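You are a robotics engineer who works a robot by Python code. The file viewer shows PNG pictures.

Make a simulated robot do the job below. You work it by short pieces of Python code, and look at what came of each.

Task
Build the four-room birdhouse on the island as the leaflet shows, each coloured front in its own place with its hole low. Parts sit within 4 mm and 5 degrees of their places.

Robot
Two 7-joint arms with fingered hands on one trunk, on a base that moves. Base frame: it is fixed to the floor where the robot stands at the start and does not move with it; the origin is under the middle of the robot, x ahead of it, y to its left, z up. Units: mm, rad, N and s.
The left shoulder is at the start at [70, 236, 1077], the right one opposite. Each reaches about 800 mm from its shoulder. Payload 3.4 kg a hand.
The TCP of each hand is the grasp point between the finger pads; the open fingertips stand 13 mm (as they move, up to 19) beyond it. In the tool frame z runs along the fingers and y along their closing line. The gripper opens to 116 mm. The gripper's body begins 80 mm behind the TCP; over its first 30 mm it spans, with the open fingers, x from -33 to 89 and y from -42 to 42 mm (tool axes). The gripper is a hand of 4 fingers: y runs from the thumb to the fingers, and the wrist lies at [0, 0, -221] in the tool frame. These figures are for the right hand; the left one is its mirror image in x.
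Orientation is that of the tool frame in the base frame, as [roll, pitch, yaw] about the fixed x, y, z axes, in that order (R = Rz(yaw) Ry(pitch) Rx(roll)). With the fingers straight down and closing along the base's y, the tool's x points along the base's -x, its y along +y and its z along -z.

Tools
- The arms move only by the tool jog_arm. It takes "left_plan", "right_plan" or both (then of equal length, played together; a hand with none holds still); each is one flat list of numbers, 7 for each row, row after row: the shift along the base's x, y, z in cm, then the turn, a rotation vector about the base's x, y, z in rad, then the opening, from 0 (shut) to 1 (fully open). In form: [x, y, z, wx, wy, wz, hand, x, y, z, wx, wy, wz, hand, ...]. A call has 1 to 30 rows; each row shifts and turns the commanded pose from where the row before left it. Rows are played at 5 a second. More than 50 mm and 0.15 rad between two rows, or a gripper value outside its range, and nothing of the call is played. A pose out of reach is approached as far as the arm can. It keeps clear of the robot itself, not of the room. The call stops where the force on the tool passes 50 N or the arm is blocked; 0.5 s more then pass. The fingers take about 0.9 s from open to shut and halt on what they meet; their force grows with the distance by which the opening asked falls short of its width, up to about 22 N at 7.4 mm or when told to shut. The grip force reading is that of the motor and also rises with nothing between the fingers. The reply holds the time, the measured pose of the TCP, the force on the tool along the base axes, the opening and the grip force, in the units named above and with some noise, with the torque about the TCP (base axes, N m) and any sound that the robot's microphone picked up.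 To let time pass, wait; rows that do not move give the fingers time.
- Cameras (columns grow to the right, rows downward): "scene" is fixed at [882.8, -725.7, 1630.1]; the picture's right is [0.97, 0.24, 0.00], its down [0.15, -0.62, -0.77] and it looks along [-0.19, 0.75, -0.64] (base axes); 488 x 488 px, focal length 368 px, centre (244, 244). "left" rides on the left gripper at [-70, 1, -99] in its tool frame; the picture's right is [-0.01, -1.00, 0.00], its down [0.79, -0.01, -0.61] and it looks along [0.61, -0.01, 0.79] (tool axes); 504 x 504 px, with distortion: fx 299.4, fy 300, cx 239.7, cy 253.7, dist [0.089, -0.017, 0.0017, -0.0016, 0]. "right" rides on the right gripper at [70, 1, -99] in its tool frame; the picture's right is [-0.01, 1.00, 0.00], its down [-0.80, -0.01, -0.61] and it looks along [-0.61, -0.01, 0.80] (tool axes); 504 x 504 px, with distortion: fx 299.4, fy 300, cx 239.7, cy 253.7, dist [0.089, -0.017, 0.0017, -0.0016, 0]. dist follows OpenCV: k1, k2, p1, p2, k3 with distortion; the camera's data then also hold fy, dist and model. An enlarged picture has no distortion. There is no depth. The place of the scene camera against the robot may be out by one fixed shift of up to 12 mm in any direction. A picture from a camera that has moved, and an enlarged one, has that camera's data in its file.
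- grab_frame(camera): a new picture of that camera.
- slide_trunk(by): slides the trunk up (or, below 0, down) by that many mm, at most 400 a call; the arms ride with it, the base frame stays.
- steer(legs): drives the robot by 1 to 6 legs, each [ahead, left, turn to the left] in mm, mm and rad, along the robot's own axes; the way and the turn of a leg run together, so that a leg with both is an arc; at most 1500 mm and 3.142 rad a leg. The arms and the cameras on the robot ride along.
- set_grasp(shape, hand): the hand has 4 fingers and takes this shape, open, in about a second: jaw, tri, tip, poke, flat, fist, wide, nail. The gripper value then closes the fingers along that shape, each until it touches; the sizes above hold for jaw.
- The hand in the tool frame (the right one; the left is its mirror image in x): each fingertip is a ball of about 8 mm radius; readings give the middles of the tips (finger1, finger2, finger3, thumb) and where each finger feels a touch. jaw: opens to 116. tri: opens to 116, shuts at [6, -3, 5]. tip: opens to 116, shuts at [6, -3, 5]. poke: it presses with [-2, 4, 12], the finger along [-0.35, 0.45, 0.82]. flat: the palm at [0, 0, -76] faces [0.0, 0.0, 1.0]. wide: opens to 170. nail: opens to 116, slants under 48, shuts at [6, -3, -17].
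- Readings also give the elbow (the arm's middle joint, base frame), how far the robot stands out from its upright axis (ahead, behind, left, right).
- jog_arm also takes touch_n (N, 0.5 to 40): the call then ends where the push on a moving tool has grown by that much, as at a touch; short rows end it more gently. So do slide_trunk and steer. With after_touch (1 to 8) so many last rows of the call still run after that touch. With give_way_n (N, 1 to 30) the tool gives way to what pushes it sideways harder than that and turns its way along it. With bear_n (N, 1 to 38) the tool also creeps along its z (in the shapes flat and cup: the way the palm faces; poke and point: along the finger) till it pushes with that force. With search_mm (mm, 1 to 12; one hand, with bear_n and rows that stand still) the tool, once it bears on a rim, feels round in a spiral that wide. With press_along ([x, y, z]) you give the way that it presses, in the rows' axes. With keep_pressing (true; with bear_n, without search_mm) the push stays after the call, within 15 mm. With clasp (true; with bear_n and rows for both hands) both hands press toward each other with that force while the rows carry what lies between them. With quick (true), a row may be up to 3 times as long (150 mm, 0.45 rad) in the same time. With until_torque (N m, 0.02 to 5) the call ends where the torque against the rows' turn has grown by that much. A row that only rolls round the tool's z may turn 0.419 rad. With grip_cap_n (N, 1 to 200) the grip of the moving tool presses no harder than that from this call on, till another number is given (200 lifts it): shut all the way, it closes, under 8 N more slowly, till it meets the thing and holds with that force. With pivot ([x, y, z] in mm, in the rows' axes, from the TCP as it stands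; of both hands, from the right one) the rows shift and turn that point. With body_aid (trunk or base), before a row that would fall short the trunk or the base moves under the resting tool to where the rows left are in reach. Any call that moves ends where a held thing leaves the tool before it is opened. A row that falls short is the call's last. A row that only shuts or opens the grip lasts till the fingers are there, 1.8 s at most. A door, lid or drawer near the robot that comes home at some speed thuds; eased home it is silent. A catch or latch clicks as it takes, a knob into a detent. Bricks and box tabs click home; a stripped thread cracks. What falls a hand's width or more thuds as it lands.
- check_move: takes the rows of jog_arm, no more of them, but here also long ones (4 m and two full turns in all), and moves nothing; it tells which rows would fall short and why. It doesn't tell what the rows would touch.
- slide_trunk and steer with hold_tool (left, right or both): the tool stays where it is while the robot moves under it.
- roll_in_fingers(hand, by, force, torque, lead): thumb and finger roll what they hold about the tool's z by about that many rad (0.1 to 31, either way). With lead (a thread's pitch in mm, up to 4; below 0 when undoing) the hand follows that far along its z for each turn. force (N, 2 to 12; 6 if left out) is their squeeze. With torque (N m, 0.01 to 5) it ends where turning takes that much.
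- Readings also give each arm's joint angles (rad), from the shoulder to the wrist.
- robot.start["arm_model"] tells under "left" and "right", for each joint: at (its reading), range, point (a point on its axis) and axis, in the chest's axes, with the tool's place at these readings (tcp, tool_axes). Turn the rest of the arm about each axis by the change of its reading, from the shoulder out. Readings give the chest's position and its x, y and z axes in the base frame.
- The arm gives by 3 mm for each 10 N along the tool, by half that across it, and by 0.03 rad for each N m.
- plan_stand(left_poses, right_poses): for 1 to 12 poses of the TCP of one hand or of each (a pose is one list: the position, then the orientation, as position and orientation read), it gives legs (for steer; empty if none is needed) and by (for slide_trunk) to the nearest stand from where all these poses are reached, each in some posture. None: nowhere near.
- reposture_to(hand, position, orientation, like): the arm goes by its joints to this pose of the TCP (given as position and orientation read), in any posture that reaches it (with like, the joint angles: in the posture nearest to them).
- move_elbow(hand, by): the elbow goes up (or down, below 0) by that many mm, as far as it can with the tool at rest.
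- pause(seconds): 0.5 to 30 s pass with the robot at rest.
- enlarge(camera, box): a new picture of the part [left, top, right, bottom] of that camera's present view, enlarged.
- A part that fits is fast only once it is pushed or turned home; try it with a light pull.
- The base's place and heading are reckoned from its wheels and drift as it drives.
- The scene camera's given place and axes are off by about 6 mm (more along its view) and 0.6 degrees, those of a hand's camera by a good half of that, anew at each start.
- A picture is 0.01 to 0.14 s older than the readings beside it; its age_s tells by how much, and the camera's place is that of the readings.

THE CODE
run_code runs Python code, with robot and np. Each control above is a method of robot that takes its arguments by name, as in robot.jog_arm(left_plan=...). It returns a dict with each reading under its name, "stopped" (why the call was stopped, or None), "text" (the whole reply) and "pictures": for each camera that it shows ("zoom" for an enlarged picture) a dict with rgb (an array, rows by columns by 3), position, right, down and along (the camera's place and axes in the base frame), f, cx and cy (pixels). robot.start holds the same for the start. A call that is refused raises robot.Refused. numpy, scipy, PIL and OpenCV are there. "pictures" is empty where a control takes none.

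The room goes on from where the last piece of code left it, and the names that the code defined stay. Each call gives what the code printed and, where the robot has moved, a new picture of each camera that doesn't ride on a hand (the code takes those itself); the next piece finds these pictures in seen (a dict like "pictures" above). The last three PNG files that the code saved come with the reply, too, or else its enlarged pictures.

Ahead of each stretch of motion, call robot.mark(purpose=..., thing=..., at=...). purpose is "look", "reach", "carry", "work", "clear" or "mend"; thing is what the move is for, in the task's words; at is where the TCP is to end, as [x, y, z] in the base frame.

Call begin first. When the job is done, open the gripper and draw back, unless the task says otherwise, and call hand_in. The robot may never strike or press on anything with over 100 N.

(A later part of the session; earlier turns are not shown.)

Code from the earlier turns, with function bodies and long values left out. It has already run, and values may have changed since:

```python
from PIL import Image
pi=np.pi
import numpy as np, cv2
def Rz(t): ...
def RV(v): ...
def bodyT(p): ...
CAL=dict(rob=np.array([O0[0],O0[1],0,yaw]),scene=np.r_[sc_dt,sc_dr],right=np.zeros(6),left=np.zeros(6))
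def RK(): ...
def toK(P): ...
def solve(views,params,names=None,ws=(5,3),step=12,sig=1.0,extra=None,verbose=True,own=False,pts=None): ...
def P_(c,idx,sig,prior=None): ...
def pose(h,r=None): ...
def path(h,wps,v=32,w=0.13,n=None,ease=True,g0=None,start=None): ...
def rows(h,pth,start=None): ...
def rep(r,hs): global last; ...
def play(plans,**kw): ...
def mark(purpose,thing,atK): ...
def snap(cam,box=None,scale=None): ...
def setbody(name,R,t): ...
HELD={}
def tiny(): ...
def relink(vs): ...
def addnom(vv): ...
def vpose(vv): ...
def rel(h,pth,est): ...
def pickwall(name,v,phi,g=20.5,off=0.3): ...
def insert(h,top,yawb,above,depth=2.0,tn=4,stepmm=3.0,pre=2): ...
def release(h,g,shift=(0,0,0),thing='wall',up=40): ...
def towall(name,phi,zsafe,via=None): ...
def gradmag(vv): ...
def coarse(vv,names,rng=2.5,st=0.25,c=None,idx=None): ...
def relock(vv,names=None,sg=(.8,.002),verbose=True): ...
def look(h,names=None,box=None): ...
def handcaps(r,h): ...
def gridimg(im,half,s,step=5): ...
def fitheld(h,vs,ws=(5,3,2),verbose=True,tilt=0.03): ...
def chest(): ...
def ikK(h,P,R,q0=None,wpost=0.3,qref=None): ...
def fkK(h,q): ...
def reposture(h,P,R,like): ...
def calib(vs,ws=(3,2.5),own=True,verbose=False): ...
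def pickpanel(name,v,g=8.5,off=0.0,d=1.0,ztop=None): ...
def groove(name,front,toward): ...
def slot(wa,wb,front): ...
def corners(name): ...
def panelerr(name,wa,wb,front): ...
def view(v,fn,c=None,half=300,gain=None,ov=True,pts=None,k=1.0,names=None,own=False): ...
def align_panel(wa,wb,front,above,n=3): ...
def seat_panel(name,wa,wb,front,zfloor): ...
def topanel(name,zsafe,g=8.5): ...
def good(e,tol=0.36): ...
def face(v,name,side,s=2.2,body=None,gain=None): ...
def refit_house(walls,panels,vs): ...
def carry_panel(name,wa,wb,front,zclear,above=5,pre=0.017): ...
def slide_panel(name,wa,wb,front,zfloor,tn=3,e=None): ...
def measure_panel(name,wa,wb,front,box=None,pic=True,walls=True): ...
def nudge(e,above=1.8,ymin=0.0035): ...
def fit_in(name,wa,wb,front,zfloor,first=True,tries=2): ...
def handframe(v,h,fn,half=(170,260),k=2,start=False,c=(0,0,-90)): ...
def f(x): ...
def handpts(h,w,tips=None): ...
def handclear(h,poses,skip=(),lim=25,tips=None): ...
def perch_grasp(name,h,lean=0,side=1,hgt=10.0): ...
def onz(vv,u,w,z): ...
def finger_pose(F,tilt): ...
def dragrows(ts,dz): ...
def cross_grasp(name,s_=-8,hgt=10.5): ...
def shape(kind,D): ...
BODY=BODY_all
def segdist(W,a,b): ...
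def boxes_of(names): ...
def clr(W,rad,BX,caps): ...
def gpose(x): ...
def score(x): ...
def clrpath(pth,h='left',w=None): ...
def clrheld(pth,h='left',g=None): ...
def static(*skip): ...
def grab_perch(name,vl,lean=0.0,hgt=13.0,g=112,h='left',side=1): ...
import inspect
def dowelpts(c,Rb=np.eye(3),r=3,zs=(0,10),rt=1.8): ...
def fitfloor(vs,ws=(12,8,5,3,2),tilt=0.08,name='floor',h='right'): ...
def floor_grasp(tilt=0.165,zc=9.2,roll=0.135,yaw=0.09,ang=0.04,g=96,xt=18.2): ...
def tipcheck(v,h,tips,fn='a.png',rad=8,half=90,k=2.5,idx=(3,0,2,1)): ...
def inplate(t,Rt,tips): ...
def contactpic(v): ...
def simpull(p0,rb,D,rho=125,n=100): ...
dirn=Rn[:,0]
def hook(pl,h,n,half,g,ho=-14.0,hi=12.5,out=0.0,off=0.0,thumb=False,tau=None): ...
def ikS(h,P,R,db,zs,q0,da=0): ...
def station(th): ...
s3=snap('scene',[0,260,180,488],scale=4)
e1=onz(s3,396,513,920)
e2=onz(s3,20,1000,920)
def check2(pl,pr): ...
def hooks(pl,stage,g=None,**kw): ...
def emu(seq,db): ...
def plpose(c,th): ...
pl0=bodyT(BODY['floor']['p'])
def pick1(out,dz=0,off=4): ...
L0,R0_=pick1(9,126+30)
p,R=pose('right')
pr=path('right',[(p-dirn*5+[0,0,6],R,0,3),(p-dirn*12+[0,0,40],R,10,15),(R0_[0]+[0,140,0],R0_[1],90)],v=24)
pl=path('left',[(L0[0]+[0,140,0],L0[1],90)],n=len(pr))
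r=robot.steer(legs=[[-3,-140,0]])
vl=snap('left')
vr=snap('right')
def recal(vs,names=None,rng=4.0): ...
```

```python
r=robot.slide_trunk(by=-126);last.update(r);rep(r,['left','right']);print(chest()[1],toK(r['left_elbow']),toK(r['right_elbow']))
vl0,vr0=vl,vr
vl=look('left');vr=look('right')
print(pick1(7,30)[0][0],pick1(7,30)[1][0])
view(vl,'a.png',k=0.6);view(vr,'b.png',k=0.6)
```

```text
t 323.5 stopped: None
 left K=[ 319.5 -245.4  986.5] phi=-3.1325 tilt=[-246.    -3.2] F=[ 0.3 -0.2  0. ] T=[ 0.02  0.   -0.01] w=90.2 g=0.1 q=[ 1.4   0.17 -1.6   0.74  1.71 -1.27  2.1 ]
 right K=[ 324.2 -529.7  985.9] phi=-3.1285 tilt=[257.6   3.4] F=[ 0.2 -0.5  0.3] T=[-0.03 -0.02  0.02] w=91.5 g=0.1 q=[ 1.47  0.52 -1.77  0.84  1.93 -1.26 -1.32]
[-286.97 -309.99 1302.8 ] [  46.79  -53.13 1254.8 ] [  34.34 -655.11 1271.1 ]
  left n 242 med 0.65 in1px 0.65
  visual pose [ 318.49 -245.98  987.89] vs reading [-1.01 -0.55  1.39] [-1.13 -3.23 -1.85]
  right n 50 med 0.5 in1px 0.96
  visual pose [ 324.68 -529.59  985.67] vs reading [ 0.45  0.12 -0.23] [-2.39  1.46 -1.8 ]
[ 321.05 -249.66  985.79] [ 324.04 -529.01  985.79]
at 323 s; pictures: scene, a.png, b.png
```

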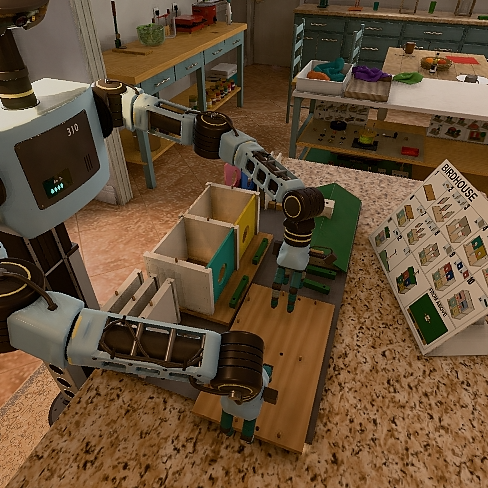

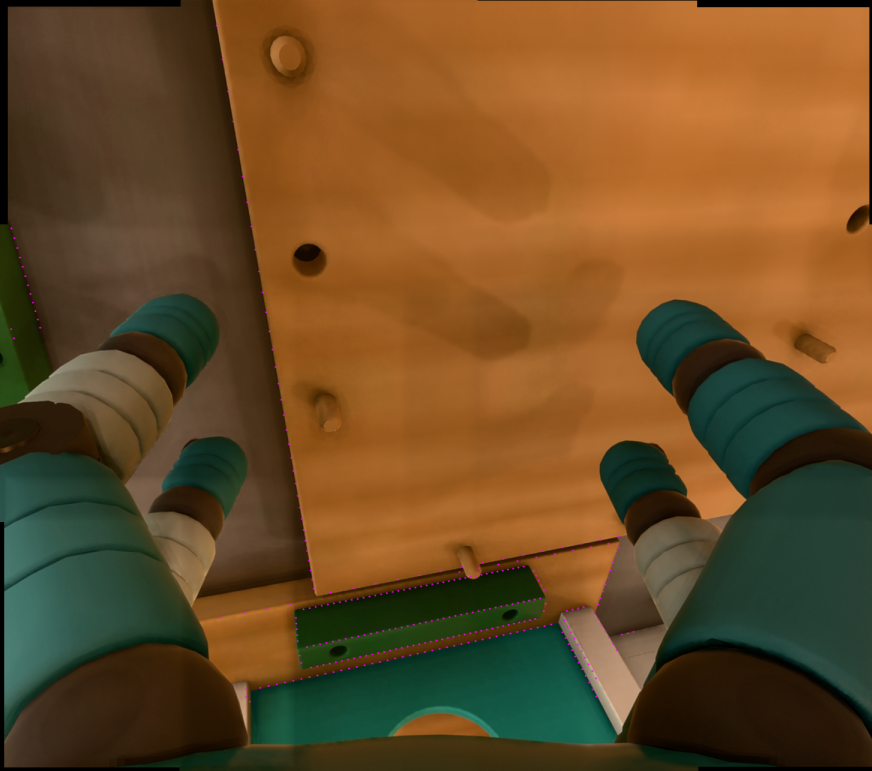

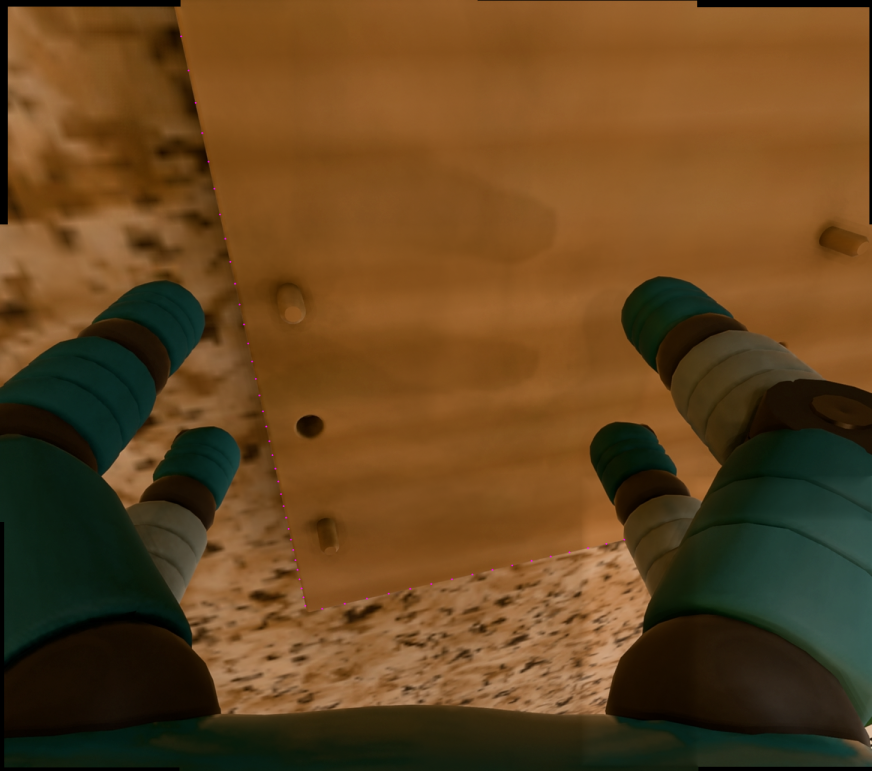

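```python
eL,eR=vpose(vl),vpose(vr)
seq=[pick1(o,dz,off=2.5) for o,dz in ((7.5,27),(6.5,21),(5.5,14),(5,8),(4,3),(3,0.5),(0.5,0.3))]
r=play({'left':rel('left',[a for a,_ in seq],eL),'right':rel('right',[b for _,b in seq],eR)},touch_n=4)
vl=look('left');vr=look('right')
for h,v in (('left',vl),('right',vr)):
    print(h,inplate(*vpose(v),r[h+'_fingertips']),r.get(h+'_touch'))
print(pick1(0.5,0.3,2.5)[0][0],pick1(0.5,0.3,2.5)[1][0])
view(vl,'a.png',k=0.6);view(vr,'b.png',k=0.6)
```

```text
t 326.6 stopped: None
 left K=[ 324.4 -255.2  956. ] phi=-3.1325 tilt=[-246.    -3.2] F=[ 0.2 -0.6  0. ] T=[ 0.01 -0.02  0.02] w=90.2 g=0.1 q=[ 1.34  0.04 -1.59  0.53  1.7  -1.24  2.01]
 right K=[ 324.8 -521.8  955.9] phi=-3.1275 tilt=[248.    3.5] F=[ 0.  -0.4 -0.7] T=[-0.02 -0.    0.05] w=91.5 g=0.1 q=[ 1.41  0.47 -1.76  0.78  1.91 -1.22 -1.35]
   ["left joints allow a turn about the tool's z of: [4.887, -1.047]", "right joints allow a turn about the tool's z of: [4.363, -1.571]"]
  left n 147 med 0.46 in1px 0.55
  visual pose [ 323.26 -256.42  955.55] vs reading [-1.1  -1.25 -0.45] [ 0.7   1.06 -2.09]
  right n 48 med 0.33 in1px 0.9
  visual pose [ 325.32 -522.97  955.6 ] vs reading [ 0.53 -1.17 -0.3 ] [-0.17  2.52 -4.54]
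left [array([182.8, -18. , -14.4]), array([183.2,  20.9, -14.3]), array([80.5, 21.1, 12.2]), array([ 80.4, -16.8,  12. ])] None
right [array([-81.4,  21.7,  11.7]), array([-80.7, -15.9,  11.9]), array([-182.7,  -16.7,  -14.3]), array([-182.6,   21.6,  -13.4])] None
[ 322.62 -256.15  956.09] [ 325.48 -522.49  956.09]
at 327 s; pictures: scene, a.png, b.png
```

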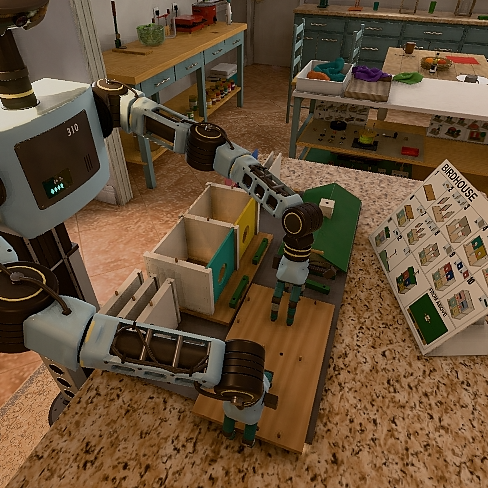

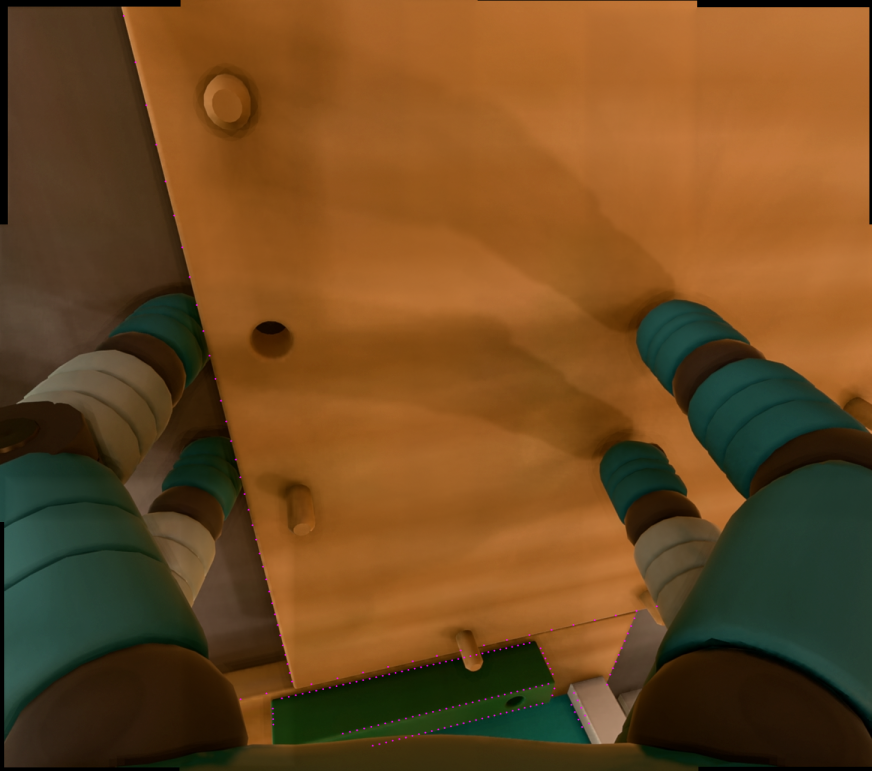

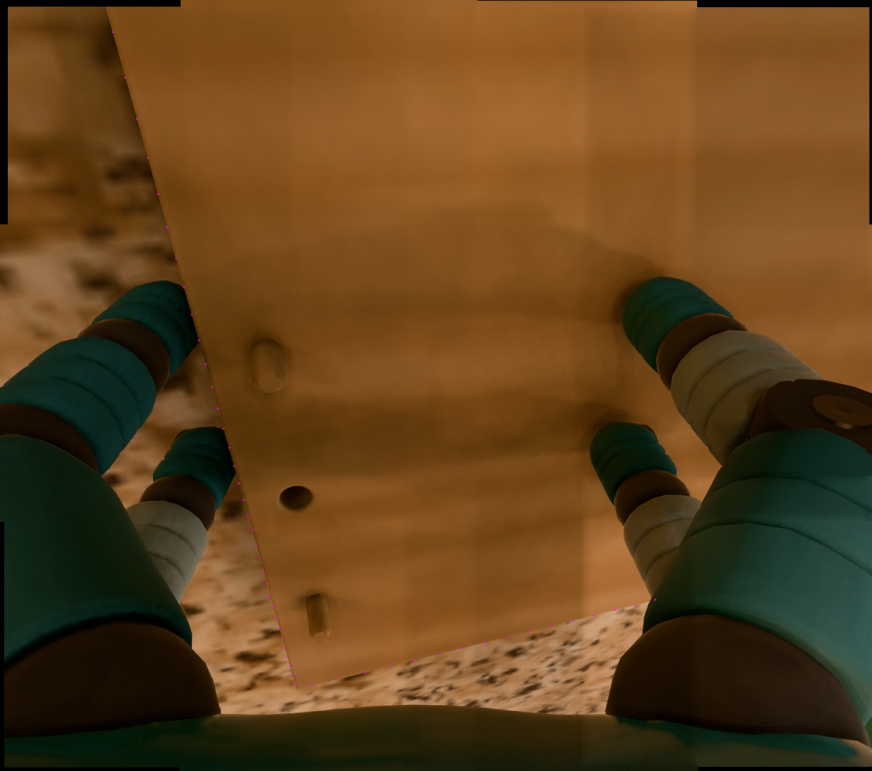

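```python
pL,RL=pose('left');pR,RR=pose('right');nb=pl0[0][:,0]
mark('work','mid floor',pR+nb*5.5)
ds=(2,4,5.5,5.5,5.5,5.5)
r=play({'left':[(pL-nb*d,RL,90) for d in ds],'right':[(pR+nb*d,RR,90) for d in ds]})
def mf(r,h): return (RK()[0].T@np.array(r.get(h+'_mean force',r[h+'_force']))).round(1)
for h in ('left','right'): print(h,mf(r,h),r[h+'_fingertips'],r.get(h+'_touch'))
tiny()
```

```text
t 328.3 stopped: None
 left K=[ 324.1 -260.2  953.8] phi=-3.1325 tilt=[-245.1   -3.2] F=[ 0.7  5.9 -1.4] T=[ 0.02 -0.02  0.  ] w=89.7 g=0.0 q=[ 1.34  0.02 -1.58  0.5   1.7  -1.24  2.  ]
 right K=[ 325.2 -518.2  955.3] phi=-3.1275 tilt=[247.    4.5] F=[-0.1 -5.2 -0.1] T=[-0.04 -0.01  0.  ] w=88.0 g=0.6 q=[ 1.41  0.46 -1.76  0.78  1.9  -1.21 -1.34]
   ["left joints allow a turn about the tool's z of: [4.887, -1.047]", "right joints allow a turn about the tool's z of: [4.363, -1.571]", 'left_mean force=[0.67, 4.7, -0.75]', 'left_touch=[[-18.6, 48.3, 2.7], [19.2, 47.8, 2.2], None, None]', 'right_mean force=[-0.56, -5.4, -0.16]', 'right_touch=[None, None, [-19.8, -47.3, 2.5], [19.3, -47.3, 2.6]]']
left [ 0.2  4.7 -0.8] [[-19.6, 55.1, 3.6], [19.2, 55.2, 3.7], [19.0, -52.9, 4.8], [-18.9, -52.8, 4.9]] [[-18.6, 48.3, 2.7], [19.2, 47.8, 2.2], None, None]
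right [ 0.  -5.4 -0.2] [[19.1, 48.2, 4.1], [-19.3, 49.0, 5.2], [-19.0, -53.6, 4.6], [18.8, -52.4, 4.4]] [None, None, [-19.8, -47.3, 2.5], [19.3, -47.3, 2.6]]
at 328 s; pictures: scene, none.png
```

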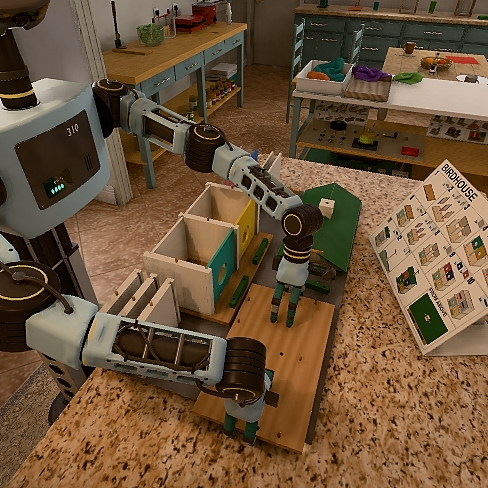

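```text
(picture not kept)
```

```python
pL,RL=pose('left');pR,RR=pose('right')
mark('carry','mid floor',hooks(station(1.22),1)[1][0])
seq=[(1.2,0),(2,1),(2,4),(2,8),(2,11),(2,11),(2,11),(2,11)]
r=play({'left':[(pL-nb*d+[0,0,z],RL,90) for d,z in seq],'right':[(pR+nb*d+[0,0,z],RR,90) for d,z in seq]})
for h in ('left','right'): print(h,mf(r,h),r[h+'_fingertips'],r.get(h+'_touch'))
BODY['floor']['p'][2]+=10
def look2(box,name='floor',ws=(12,8,5,3,2),lockR=True):
    vl=snap('left');addnom(vl);vr=snap('right');addnom(vr);s=snap('scene',box);st=static(name)
    for vv in (vl,vr):
        try: relock(vv,names=st,verbose=False)
        except Exception as e: vv['n'][:]=0;print('no lock',vv['cam'])
    b=BODY[name]['p'];p0=np.array(b)
    prm=[(b,i,p0[i],sg) for i,sg in zip(range(6),[3,3,4,.05,.05,.03])]
    solve([vl,vr,s],prm,names=[name],ws=ws[:3],step=7,verbose=False)
    for vv in (vl,vr): prm+=P_(vv['n'],range(6),[.8,.8,.8,.002,.002,.002],0)
    cov=solve([vl,vr,s],prm,names=[name]+st,ws=ws[2:],step=12,verbose=True)
    sc=np.array([1,1,1,1e3,1e3,1e3]);print(name,np.array(b)*sc,'change',(np.array(b)-p0)*sc,'+-',cov[:6]*sc)
    for h,v in (('left',vl),('right',vr)): print('  ',h,inplate(*vpose(v),last[h+'_fingertips']),'vis-read',(vpose(v)[0]-pose(h)[0]).round(1))
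    return vl,vr,s
vl,vr,s=look2([165,265,365,475])
view(vl,'a.png',k=0.6);view(vr,'b.png',k=0.6);view(s,'c.png',k=0.7)
```

```text
t 330.6 stopped: None
 left K=[ 323.8 -261.1  966.1] phi=-3.1295 tilt=[-247.1    2.8] F=[-0.1  8.4 -1.7] T=[ 0.07 -0.03 -0.04] w=90.7 g=0.0 q=[ 1.35  0.03 -1.57  0.52  1.7  -1.27  2.02]
 right K=[ 324.4 -517.1  964.5] phi=-3.1275 tilt=[243.1   4.4] F=[-0.  -8.2 -1.7] T=[-0.06  0.04  0.03] w=89.1 g=0.5 q=[ 1.43  0.48 -1.75  0.82  1.89 -1.23 -1.31]
   ["left joints allow a turn about the tool's z of: [4.887, -0.873]", "right joints allow a turn about the tool's z of: [4.363, -1.571]", 'left_mean force=[0.99, 8.8, -1.67]', 'left_touch=[[-19.2, 46.7, 0.8], [18.8, 47.5, 2.5], None, None]', 'right_mean force=[-0.76, -8.51, -1.45]', 'right_touch=[None, None, [-19.5, -49.7, 1.6], [18.4, -49.1, 1.8]]']
left [ 0.1  8.9 -1.7] [[-18.7, 53.0, 5.2], [19.0, 53.7, 4.7], [19.0, -52.9, 4.8], [-18.9, -52.8, 4.9]] [[-19.2, 46.7, 0.8], [18.8, 47.5, 2.5], None, None]
right [ 0.1 -8.5 -1.4] [[18.9, 47.2, 5.0], [-19.6, 47.9, 4.8], [-19.6, -55.7, 4.1], [19.3, -56.0, 3.8]] [None, None, [-19.5, -49.7, 1.6], [18.4, -49.1, 1.8]]
no lock right
  left n 123 med 0.68 in1px 0.85
  right n 47 med 0.47 in1px 0.85
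  scene n 475 med 0.29 in1px 0.97
floor [ 326.25 -389.47  960.83   -6.78   11.45 1580.98] change [-0.3  -0.17 -0.87 -6.78 11.45 -0.51] +- [0.11 0.3  0.43 2.55 3.09 0.85]
   left [array([178.5, -16.7, -12.9]), array([179.2,  21. , -12.7]), array([75.7, 20.8, 12.8]), array([ 75.9, -17.1,  12.8])] vis-read [-0.7 -0.2 -1.3]
   right [array([-80.9,  20.7,   9.1]), array([-80.2, -17.8,   9.9]), array([-180.7,  -18.2,  -15. ]), array([-181.2,   20.7,  -15.2])] vis-read [ 1.5 -0.1 -0.3]
at 331 s; pictures: scene, a.png, b.png, c.png
```

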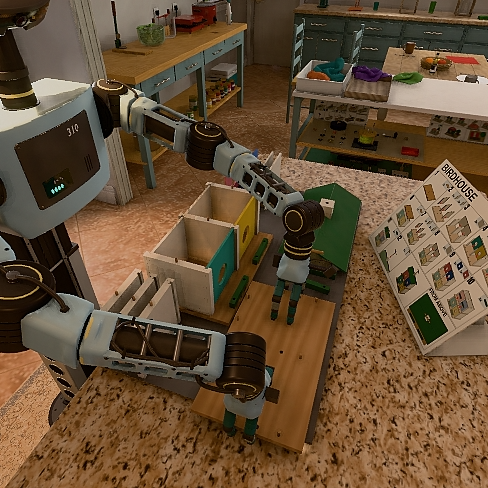

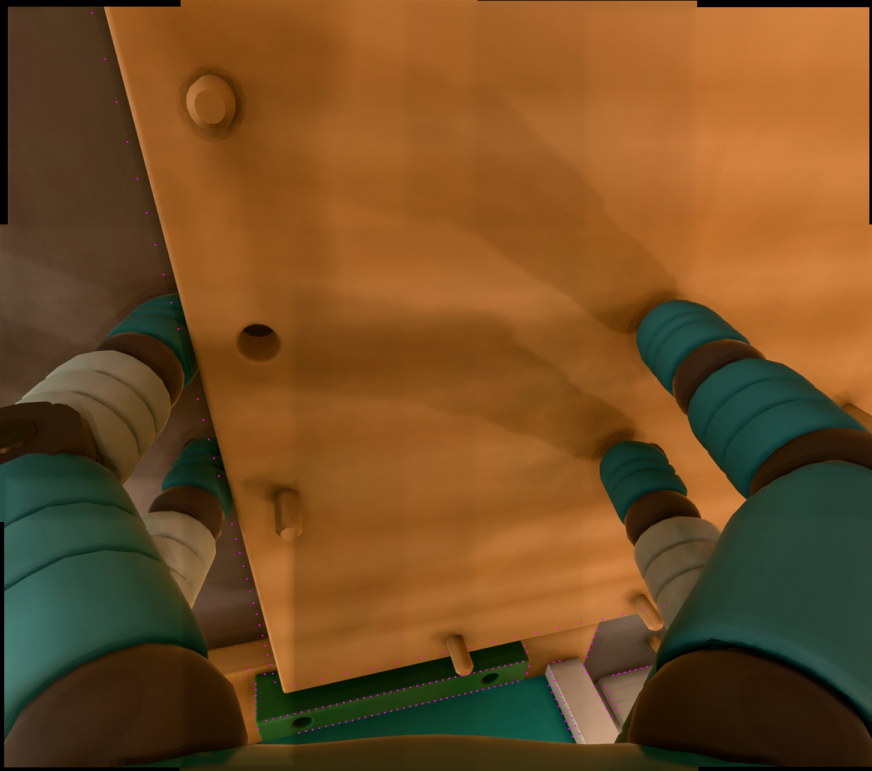

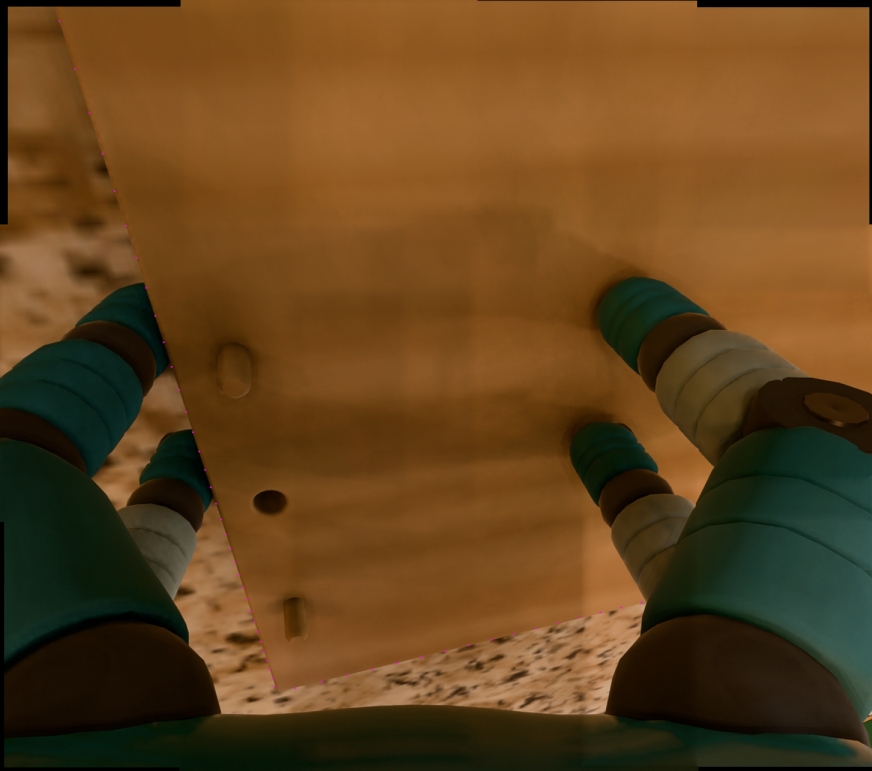

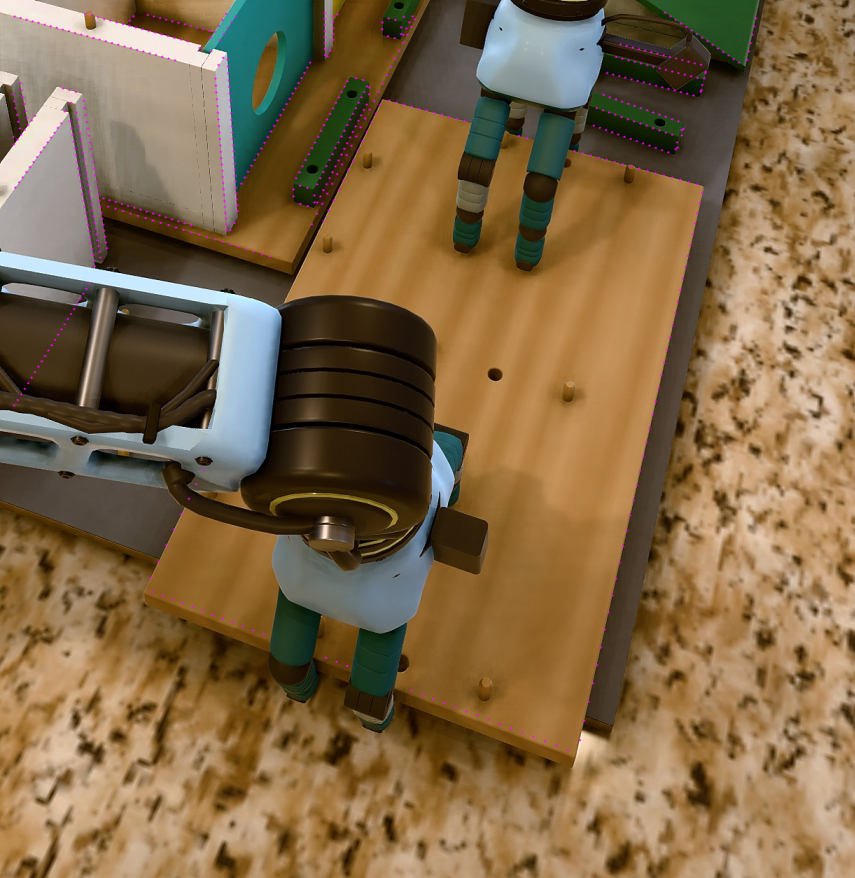

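```python
vl1,vr1=vl,vr
r=robot.slide_trunk(by=126);last.update(r);rep(r,['left','right']);print(chest()[1],toK(r['left_elbow']),toK(r['right_elbow']))
for h in ('left','right'): print(h,mf(r,h),r[h+'_fingertips'],r.get(h+'_touch'))
BODY['floor']['p'][2]+=125;BODY['floor']['p'][1]+=1.2;BODY['floor']['p'][3]=BODY['floor']['p'][4]=0
vl,vr,s=look2([165,215,385,455])
def crop(v,b): return np.array(v['rgb'])[b[1]:b[3],b[0]:b[2]]
Image.fromarray(np.vstack([np.hstack([crop(v,(200,100,650,1000)) for v in (vl1,vl,vr1,vr)])])).save('a.png');view(s,'c.png',k=0.7)
```

```text
t 333.0 stopped: None
 left K=[ 323.9 -261.2 1091.1] phi=-3.1295 tilt=[-247.1    4.8] F=[-0.8  9.2 -1.1] T=[ 0.08 -0.   -0.01] w=89.9 g=0.0 q=[ 1.37  0.04 -1.61  0.55  1.74 -1.26  2.03]
 right K=[ 325.6 -516.3 1089.6] phi=-3.1275 tilt=[243.1   4.4] F=[-0.6 -8.7 -0.8] T=[-0.04 -0.    0.03] w=90.2 g=0.5 q=[ 1.44  0.48 -1.78  0.82  1.92 -1.22 -1.31]
   ['left_touch=[[-18.3, 48.1, 2.4], [18.6, 46.4, 2.1], None, None]', 'right_touch=[None, None, [-19.0, -48.8, 2.1], [19.0, -49.9, 1.8]]']
[-284.63 -311.25 1425.4 ] [  45.72  -83.82 1368.9 ] [  38.76 -640.76 1384.5 ]
left [-0.8  9.2 -1.1] [[-18.7, 53.0, 5.2], [19.0, 53.7, 4.7], [19.0, -52.9, 4.8], [-18.9, -52.8, 4.9]] [[-18.3, 48.1, 2.4], [18.6, 46.4, 2.1], None, None]
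right [-0.6 -8.7 -0.8] [[18.9, 48.5, 5.5], [-18.7, 49.0, 4.9], [-19.6, -55.7, 4.1], [19.3, -56.0, 3.8]] [None, None, [-19.0, -48.8, 2.1], [19.0, -49.9, 1.8]]
no lock right
  left n 217 med 0.48 in1px 0.8
  right n 48 med 0.28 in1px 0.9
  scene n 371 med 0.22 in1px 0.91
floor [ 326.97 -390.17 1086.64   -2.11   12.17 1584.39] change [ 0.72 -1.91  0.81 -2.11 12.17  3.41] +- [0.1  0.25 0.3  1.66 2.33 0.85]
   left [array([178.8, -17.8, -14.3]), array([179.7,  19.9, -14.1]), array([76.4, 20.2, 12. ]), array([ 76.3, -17.7,  11.9])] vis-read [ 0.3 -0.3 -1. ]
   right [array([-78.9,  20.3,   8.7]), array([-78.6, -17.2,   9.7]), array([-180.4,  -18.2,  -15.1]), array([-180.7,   20.7,  -15.2])] vis-read [ 1.6 -1.2 -0.4]
at 333 s; pictures: scene, a.png, c.png
```

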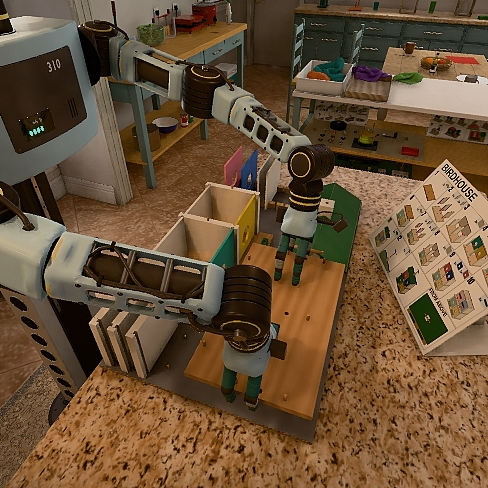

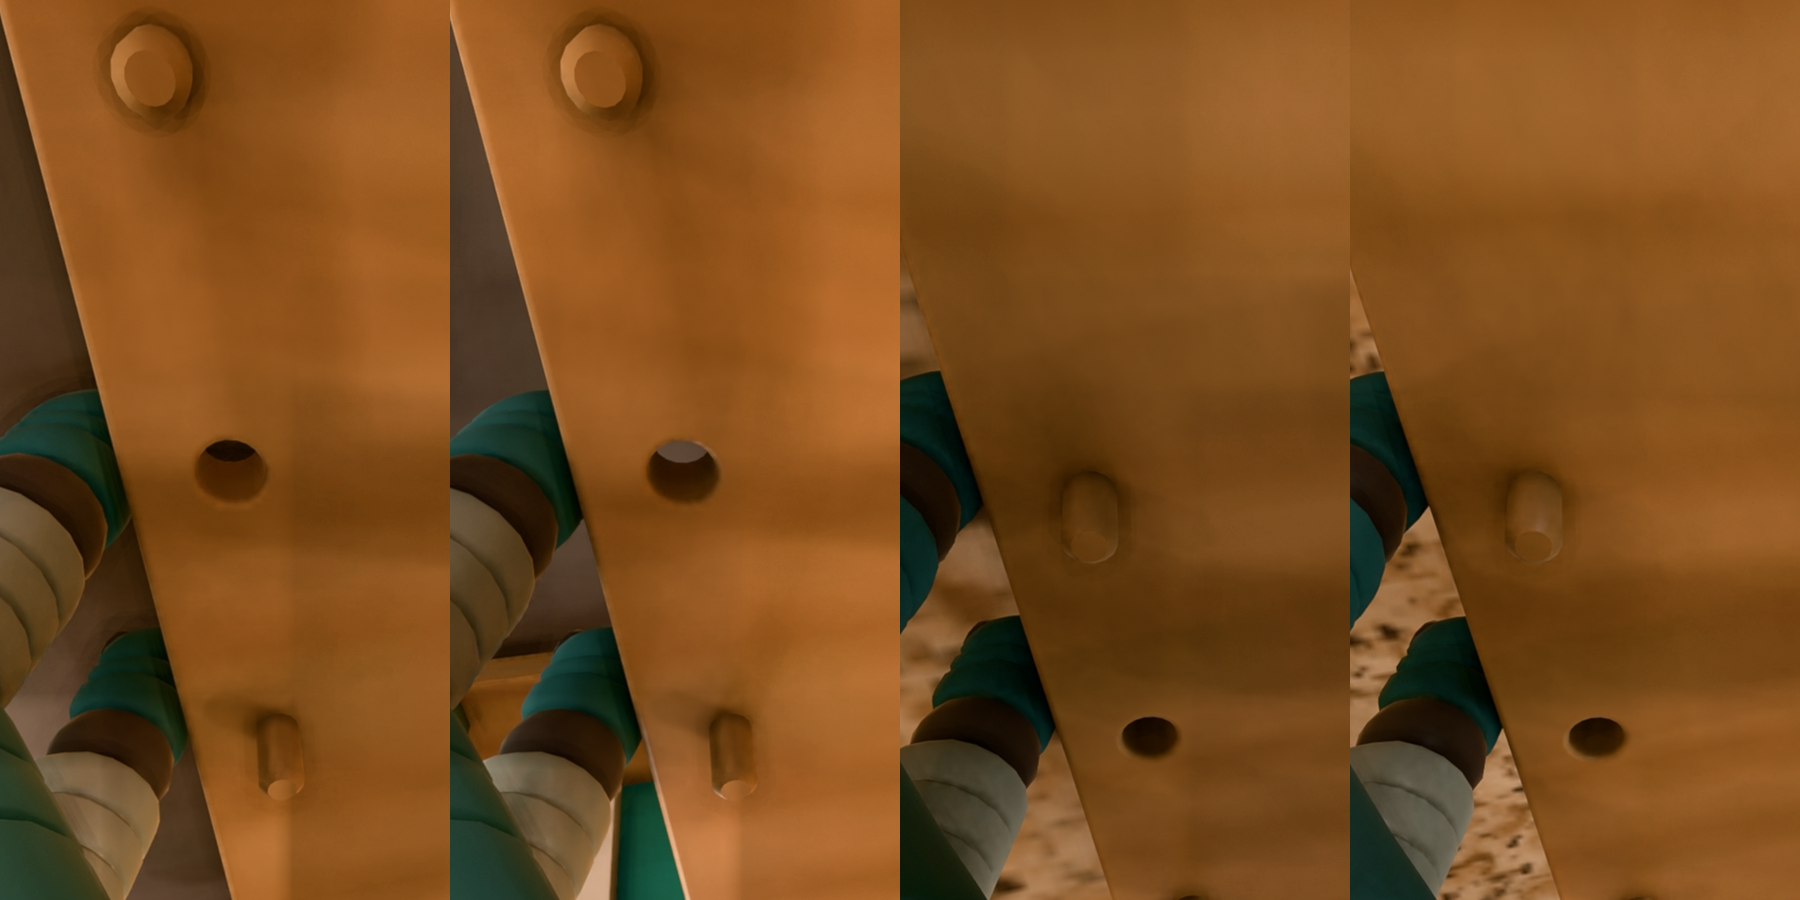

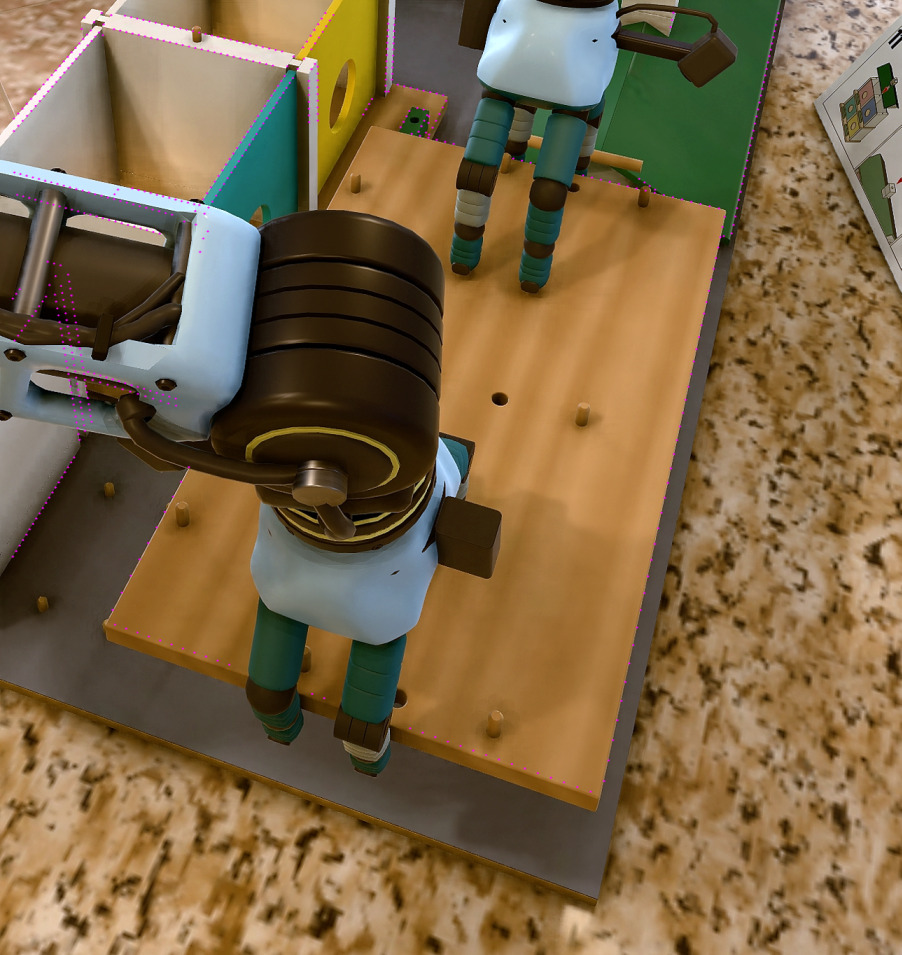

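```python
def carry2(plist,gs,dsq=0.0,comp=0.15):
    """rigid two-hand move: plist = plate poses (R,t); the present plate pose is BODY['floor']"""
    Rb,tb=bodyT(BODY['floor']['p']);out={}
    ax=pose('left')[0]-pose('right')[0];ax[2]=0;ax/=np.linalg.norm(ax);N=max(0,(mf(last,'left')@ax-mf(last,'right')@ax)/2)
    for h,sg in (('left',-1),('right',1)):
        p,R=pose(h);o=sg*ax*N*comp;pth=[]
        for i,(R1,t1) in enumerate(plist):
            D=R1@Rb.T;pth.append((t1+D@(p+o+sg*ax*dsq*min(1,(i+1)/len(plist)*1.5)-tb)-o,D@R,gs))
        out[h]=pth
    return out
def smooth(n):
    w=np.ones(n);k=min(3,n//3)
    for i in range(k): w[i]=w[-1-i]=(i+0.6)/(k+0.6)
    return np.cumsum(w)/w.sum()
TH1=1.22
Rs,ts=station(TH1);Rb,tb=bodyT(BODY['floor']['p']);y0=BODY['floor']['p'][5];tl0=np.array(BODY['floor']['p'][3:5])
def plate_u(u):
    xy=tb[:2]+(ts[:2]-tb[:2])*np.interp(u,[0,0.12,0.9,1],[0,0.06,0.97,1])
    z=np.interp(u,[0,0.14,0.25,0.85,1],[tb[2],1126,1137,1137,1116.5])
    th=np.interp(u,[0,0.15,0.55,0.92,1],[0,0,0.42,0.98,1]);tl=tl0*max(0,1-u/0.5)
    return RV([tl[0],tl[1],0])@Rz(y0+(pi/2-TH1-y0)*th),np.array([*xy,z])
U1=smooth(18)*0.55;U2=0.55+smooth(20)*0.45
pp=carry2([plate_u(u) for u in np.r_[U1,U2][1::2]],90)
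print(check2(pp['left'],pp['right'])[:200]);print(handclear('left',pp['left'],skip=['floor']),handclear('right',pp['right'],skip=['floor']))
pp=carry2([plate_u(u) for u in np.r_[U1,U1[-1],U1[-1]]],90)
print([round(max(np.linalg.norm(np.diff([a for a,_,_ in pp[h]],axis=0),axis=1)),1) for h in pp])
r=play(pp)
setbody('floor',*plate_u(0.55))
for h in ('left','right'): print(h,mf(r,h),r[h+'_fingertips'],r.get(h+'_touch'),toK(r[h+'_elbow']))
tiny()
```

```text
every row is in reach
left fingertips at the last pose, as now bent (base frame): [[784.0, 15.0, 1106.0], [775.0, 52.0, 1106.0], [675.0, 28.0, 1132.0], [685.0, -9.0, 1133.0]]
right fingertips at the l
{} {}
[np.float64(15.0), np.float64(20.8)]
t 337.6 stopped: None
 left K=[ 246.1 -142.4 1142.6] phi=2.6377 tilt=[-218.4  109.4] F=[ 4.6  7.8 -1.7] T=[0.08 0.01 0.  ] w=89.8 g=0.0 q=[ 1.44  0.63 -1.58  1.29  1.74 -1.41  1.69]
 right K=[ 121.9 -366.4 1140.1] phi=2.6337 tilt=[ 207.2 -129.7] F=[-3.2 -7.5 -2.3] T=[-0.03  0.05  0.02] w=90.2 g=0.3 q=[ 1.7   0.68 -1.93  2.09  1.41 -1.05  0.38]
   ["left joints allow a turn about the tool's z of: [4.538, -1.222]", "right joints allow a turn about the tool's z of: [2.618, -3.316]", 'left_mean force=[5.39, 7.75, -1.93]', 'left_touch=[[-18.9, 46.6, 1.9], [19.3, 47.3, 2.0], None, None]', 'right_mean force=[-5.62, -7.89, -1.95]', 'right_touch=[None, None, [-19.4, -51.0, 1.2], [19.1, -51.3, 0.9]]']
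left [ 4.5  8.3 -1.9] [[-18.7, 53.0, 5.2], [19.0, 53.7, 4.7], [19.0, -52.9, 4.8], [-18.9, -52.8, 4.9]] [[-18.9, 46.6, 1.9], [19.3, 47.3, 2.0], None, None] [  12.27   66.49 1397.  ]
right [-4.8 -8.4 -2. ] [[18.9, 48.5, 5.5], [-18.7, 49.0, 4.9], [-19.5, -57.1, 4.4], [19.3, -56.0, 3.8]] [None, None, [-19.4, -51.0, 1.2], [19.1, -51.3, 0.9]] [  11.19 -694.67 1444.8 ]
at 338 s; pictures: scene, none.png
```

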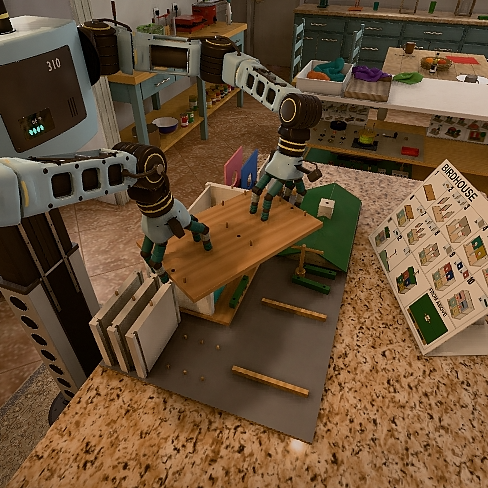

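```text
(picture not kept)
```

```python
pp=carry2([plate_u(u) for u in np.r_[U2,1,1]],90)
print([round(max(np.linalg.norm(np.diff([a for a,_,_ in pp[h]],axis=0),axis=1)),1) for h in pp])
r=play(pp)
setbody('floor',*plate_u(1.0))
for h in ('left','right'): print(h,mf(r,h),r[h+'_fingertips'],r.get(h+'_touch'),toK(r[h+'_elbow']))
vl,vr,s=look2([70,150,310,370])
view(vl,'a.png',k=0.6);view(vr,'b.png',k=0.6);view(s,'c.png',k=0.7)
```

```text
[np.float64(6.2), np.float64(17.1)]
t 342.2 stopped: None
 left K=[ 200.6 -109.8 1121.4] phi=1.9207 tilt=[-97.8 228.3] F=[ 6.6  1.4 -1.8] T=[ 0.01 -0.03  0.02] w=89.6 g=0.1 q=[ 1.41  0.7  -1.61  1.4   1.7  -1.52  1.03]
 right K=[ -42.2 -193.8 1120.4] phi=1.9267 tilt=[  72.3 -233.5] F=[-6.  -2.9 -1. ] T=[-0.03  0.03  0.03] w=90.2 g=0.6 q=[ 1.53 -0.17 -1.84  1.98  1.18 -1.42  1.86]
   ["left joints allow a turn about the tool's z of: [4.014, -1.92]", "right joints allow a turn about the tool's z of: [1.571, -4.887]", 'left_mean force=[7.38, 1.59, -1.67]', 'left_touch=[[-19.0, 47.0, 1.6], [18.8, 46.9, 0.6], None, None]', 'right_mean force=[-7.14, -1.96, -2.04]', 'right_touch=[None, None, [-19.0, -50.4, 1.1], [19.3, -49.7, 0.4]]']
left [ 7.2  2.4 -1.7] [[-18.7, 53.0, 5.2], [19.0, 53.7, 4.7], [19.0, -52.9, 4.8], [-18.9, -52.8, 4.9]] [[-19.0, 47.0, 1.6], [18.8, 46.9, 0.6], None, None] [  -0.56   80.32 1389.1 ]
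right [-6.9 -2.7 -2. ] [[19.0, 50.1, 5.7], [-19.1, 50.1, 5.0], [-18.8, -57.0, 3.2], [19.3, -56.0, 3.8]] [None, None, [-19.0, -50.4, 1.1], [19.3, -49.7, 0.4]] [  48.25 -469.6  1411.6 ]
  left n 113 med 0.5 in1px 0.91
  right n 113 med 0.23 in1px 0.96
  scene n 1091 med 0.23 in1px 0.97
floor [  77.51 -155.24 1119.43    1.83   -4.38  344.6 ] change [-0.92  0.77  2.93  1.83 -4.38 -6.2 ] +- [0.14 0.24 0.17 1.24 1.32 1.07]
   left [array([180. , -16.7, -15.5]), array([180.7,  21. , -15.7]), array([77.5, 21.1, 10.9]), array([ 77.6, -16.8,  11.4])] vis-read [-1.6  0.5  1.2]
   right [array([-76.4,  23.8,   9.2]), array([-76.3, -14.3,  10.5]), array([-180.7,  -15.3,  -13.5]), array([-179.9,   22.8,  -14.4])] vis-read [-0.6 -0.1  1.5]
at 342 s; pictures: scene, a.png, b.png, c.png
```

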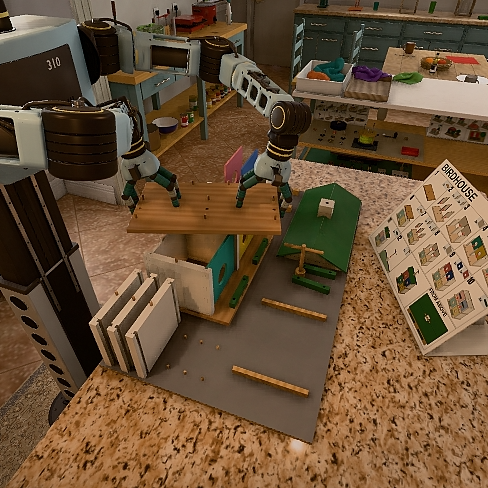

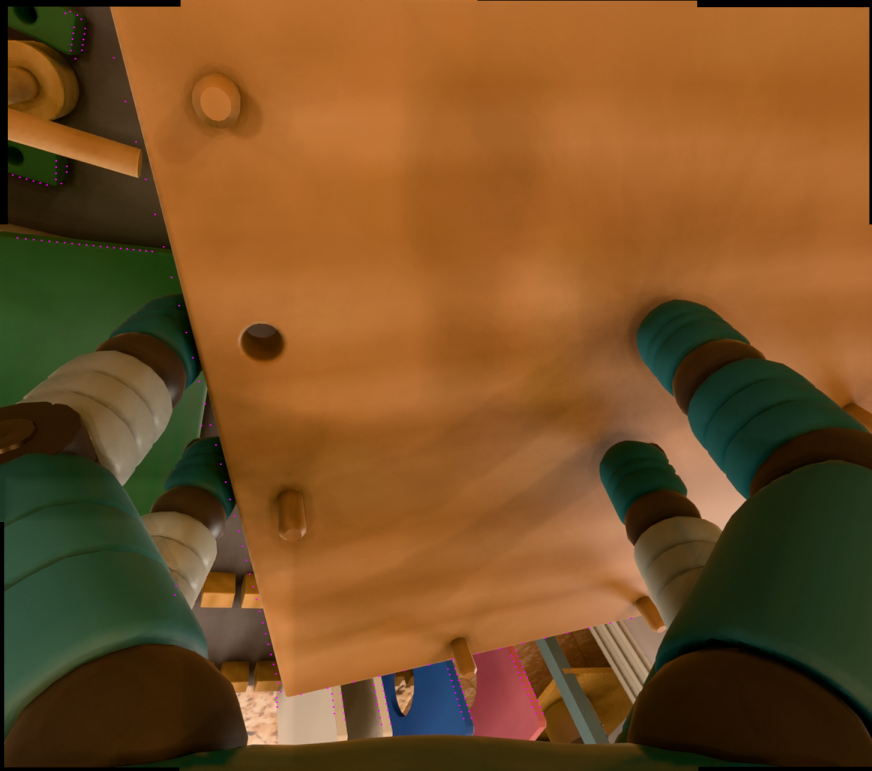

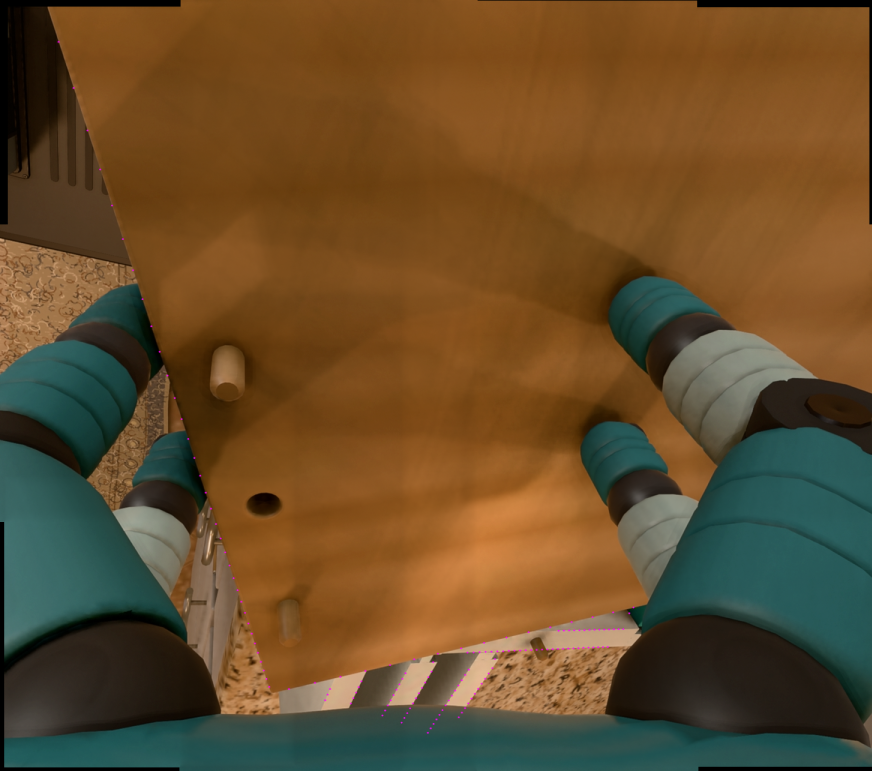

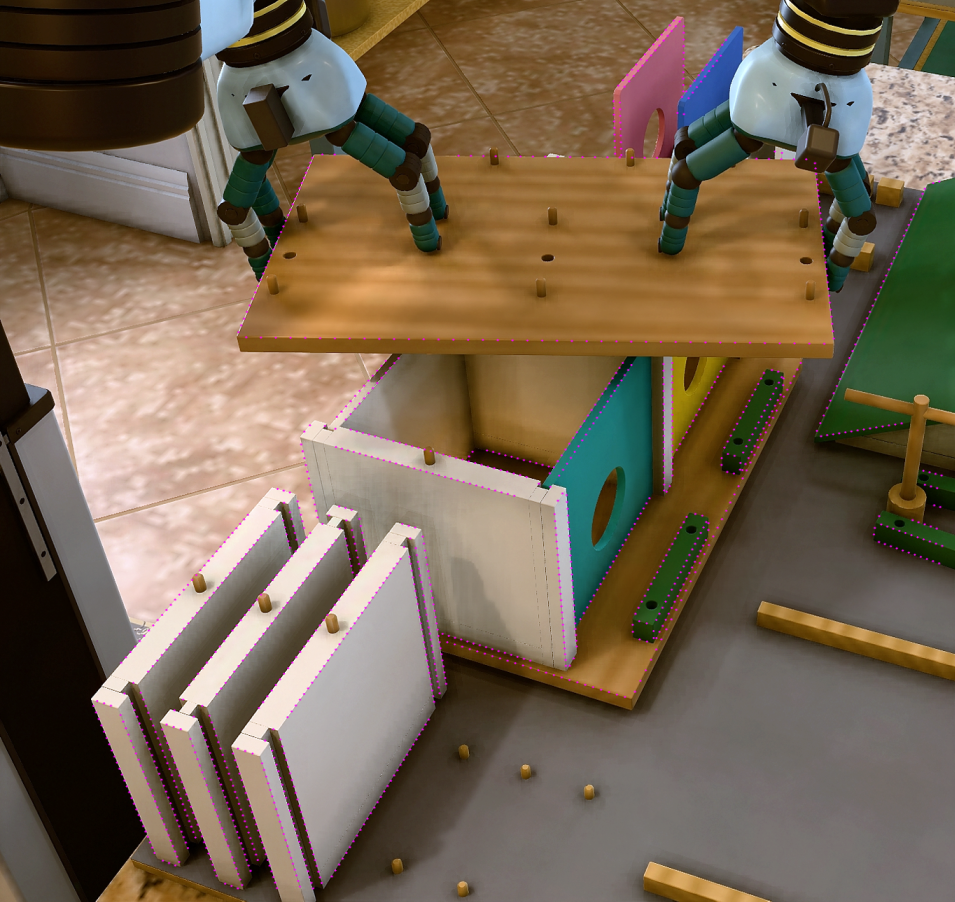

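```python
def joint(vs,name='floor',ws=(8,5,3,2),sg=(.9,.0025),reset=True,verbose=True,sig=(3,3,4,.05,.05,.03)):
    b=BODY[name]['p'];p0=np.array(b);st=static(name);hs=[v for v in vs if v['cam']!='scene']
    if reset:
        for vv in hs:
            vv['n'][:]=0;solve([vv],P_(vv['n'],range(6),[sg[0]]*3+[sg[1]]*3,0),names=[name],ws=(22,12,6,3),step=7,verbose=False)
    prm=[(b,i,p0[i],s_) for i,s_ in zip(range(6),sig)]
    for vv in hs: prm+=P_(vv['n'],range(6),[sg[0]]*3+[sg[1]]*3,0)
    cov=solve(vs,prm,names=[name]+st,ws=ws,step=10,verbose=verbose)
    sc=np.array([1,1,1,1e3,1e3,1e3]);print(name,np.array(b)*sc,'+-',cov[:6]*sc,[(vv['n']*sc).round(1) for vv in hs])
joint([vl,vr,s])
Rb,tb=bodyT(BODY['floor']['p']);print('hole',tb+Rb@[0,-20,-12],BODY['w5']['p'][:3])
for h,v in (('left',vl),('right',vr)): print('  ',h,inplate(*vpose(v),last[h+'_fingertips']),'vis-read',(vpose(v)[0]-pose(h)[0]).round(1))
view(vl,'a.png',k=0.8);view(vr,'b.png',k=1.5,c=(800,1080),half=(450,150))
s2=snap('scene',[180,190,240,250]);Rb,tb=bodyT(BODY['floor']['p'])
th=np.linspace(0,2*pi,8,endpoint=False);hp=np.array([tb+Rb@[4*np.cos(t),-20+4*np.sin(t),0] for t in th]+[[85.37,-174.72,1097.9]])
view(s2,'c.png',c=tb+Rb@[0,-20,0],half=70,k=5,ov=False,pts=hp)
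```

```text
left n 155 med 0.33 in1px 0.88
  right n 108 med 0.37 in1px 0.86
  scene n 1288 med 0.24 in1px 0.97
floor [  77.05 -155.33 1119.36    1.62   -5.05  344.26] +- [0.14 0.24 0.18 1.22 1.37 0.85] [array([-0.8, -0.7,  0.7, -0. ,  2.7,  0.9]), array([ 0. ,  0.5,  0.8, -1.9, -4.7,  5. ])]
hole [  83.86 -174.14 1107.36] [np.float64(85.3691924095958), np.float64(-174.72163608541663), np.float64(1085.7697889124001)]
   left [array([181.1, -16.7, -15.7]), array([181.7,  21. , -15.9]), array([78.6, 20.9, 11. ]), array([ 78.8, -17. ,  11.4])] vis-read [-0.9  0.6  1.2]
   right [array([-74.4,  22.8,   8.7]), array([-74.4, -15.3,  10. ]), array([-178.9,  -15.8,  -13.9]), array([-177.9,   22.3,  -14.8])] vis-read [ 1.  -0.2  0.9]
b.png offset 350 930 k 1.5
c.png offset 161 117 k 5
at 342 s; pictures: a.png, b.png, c.png
```

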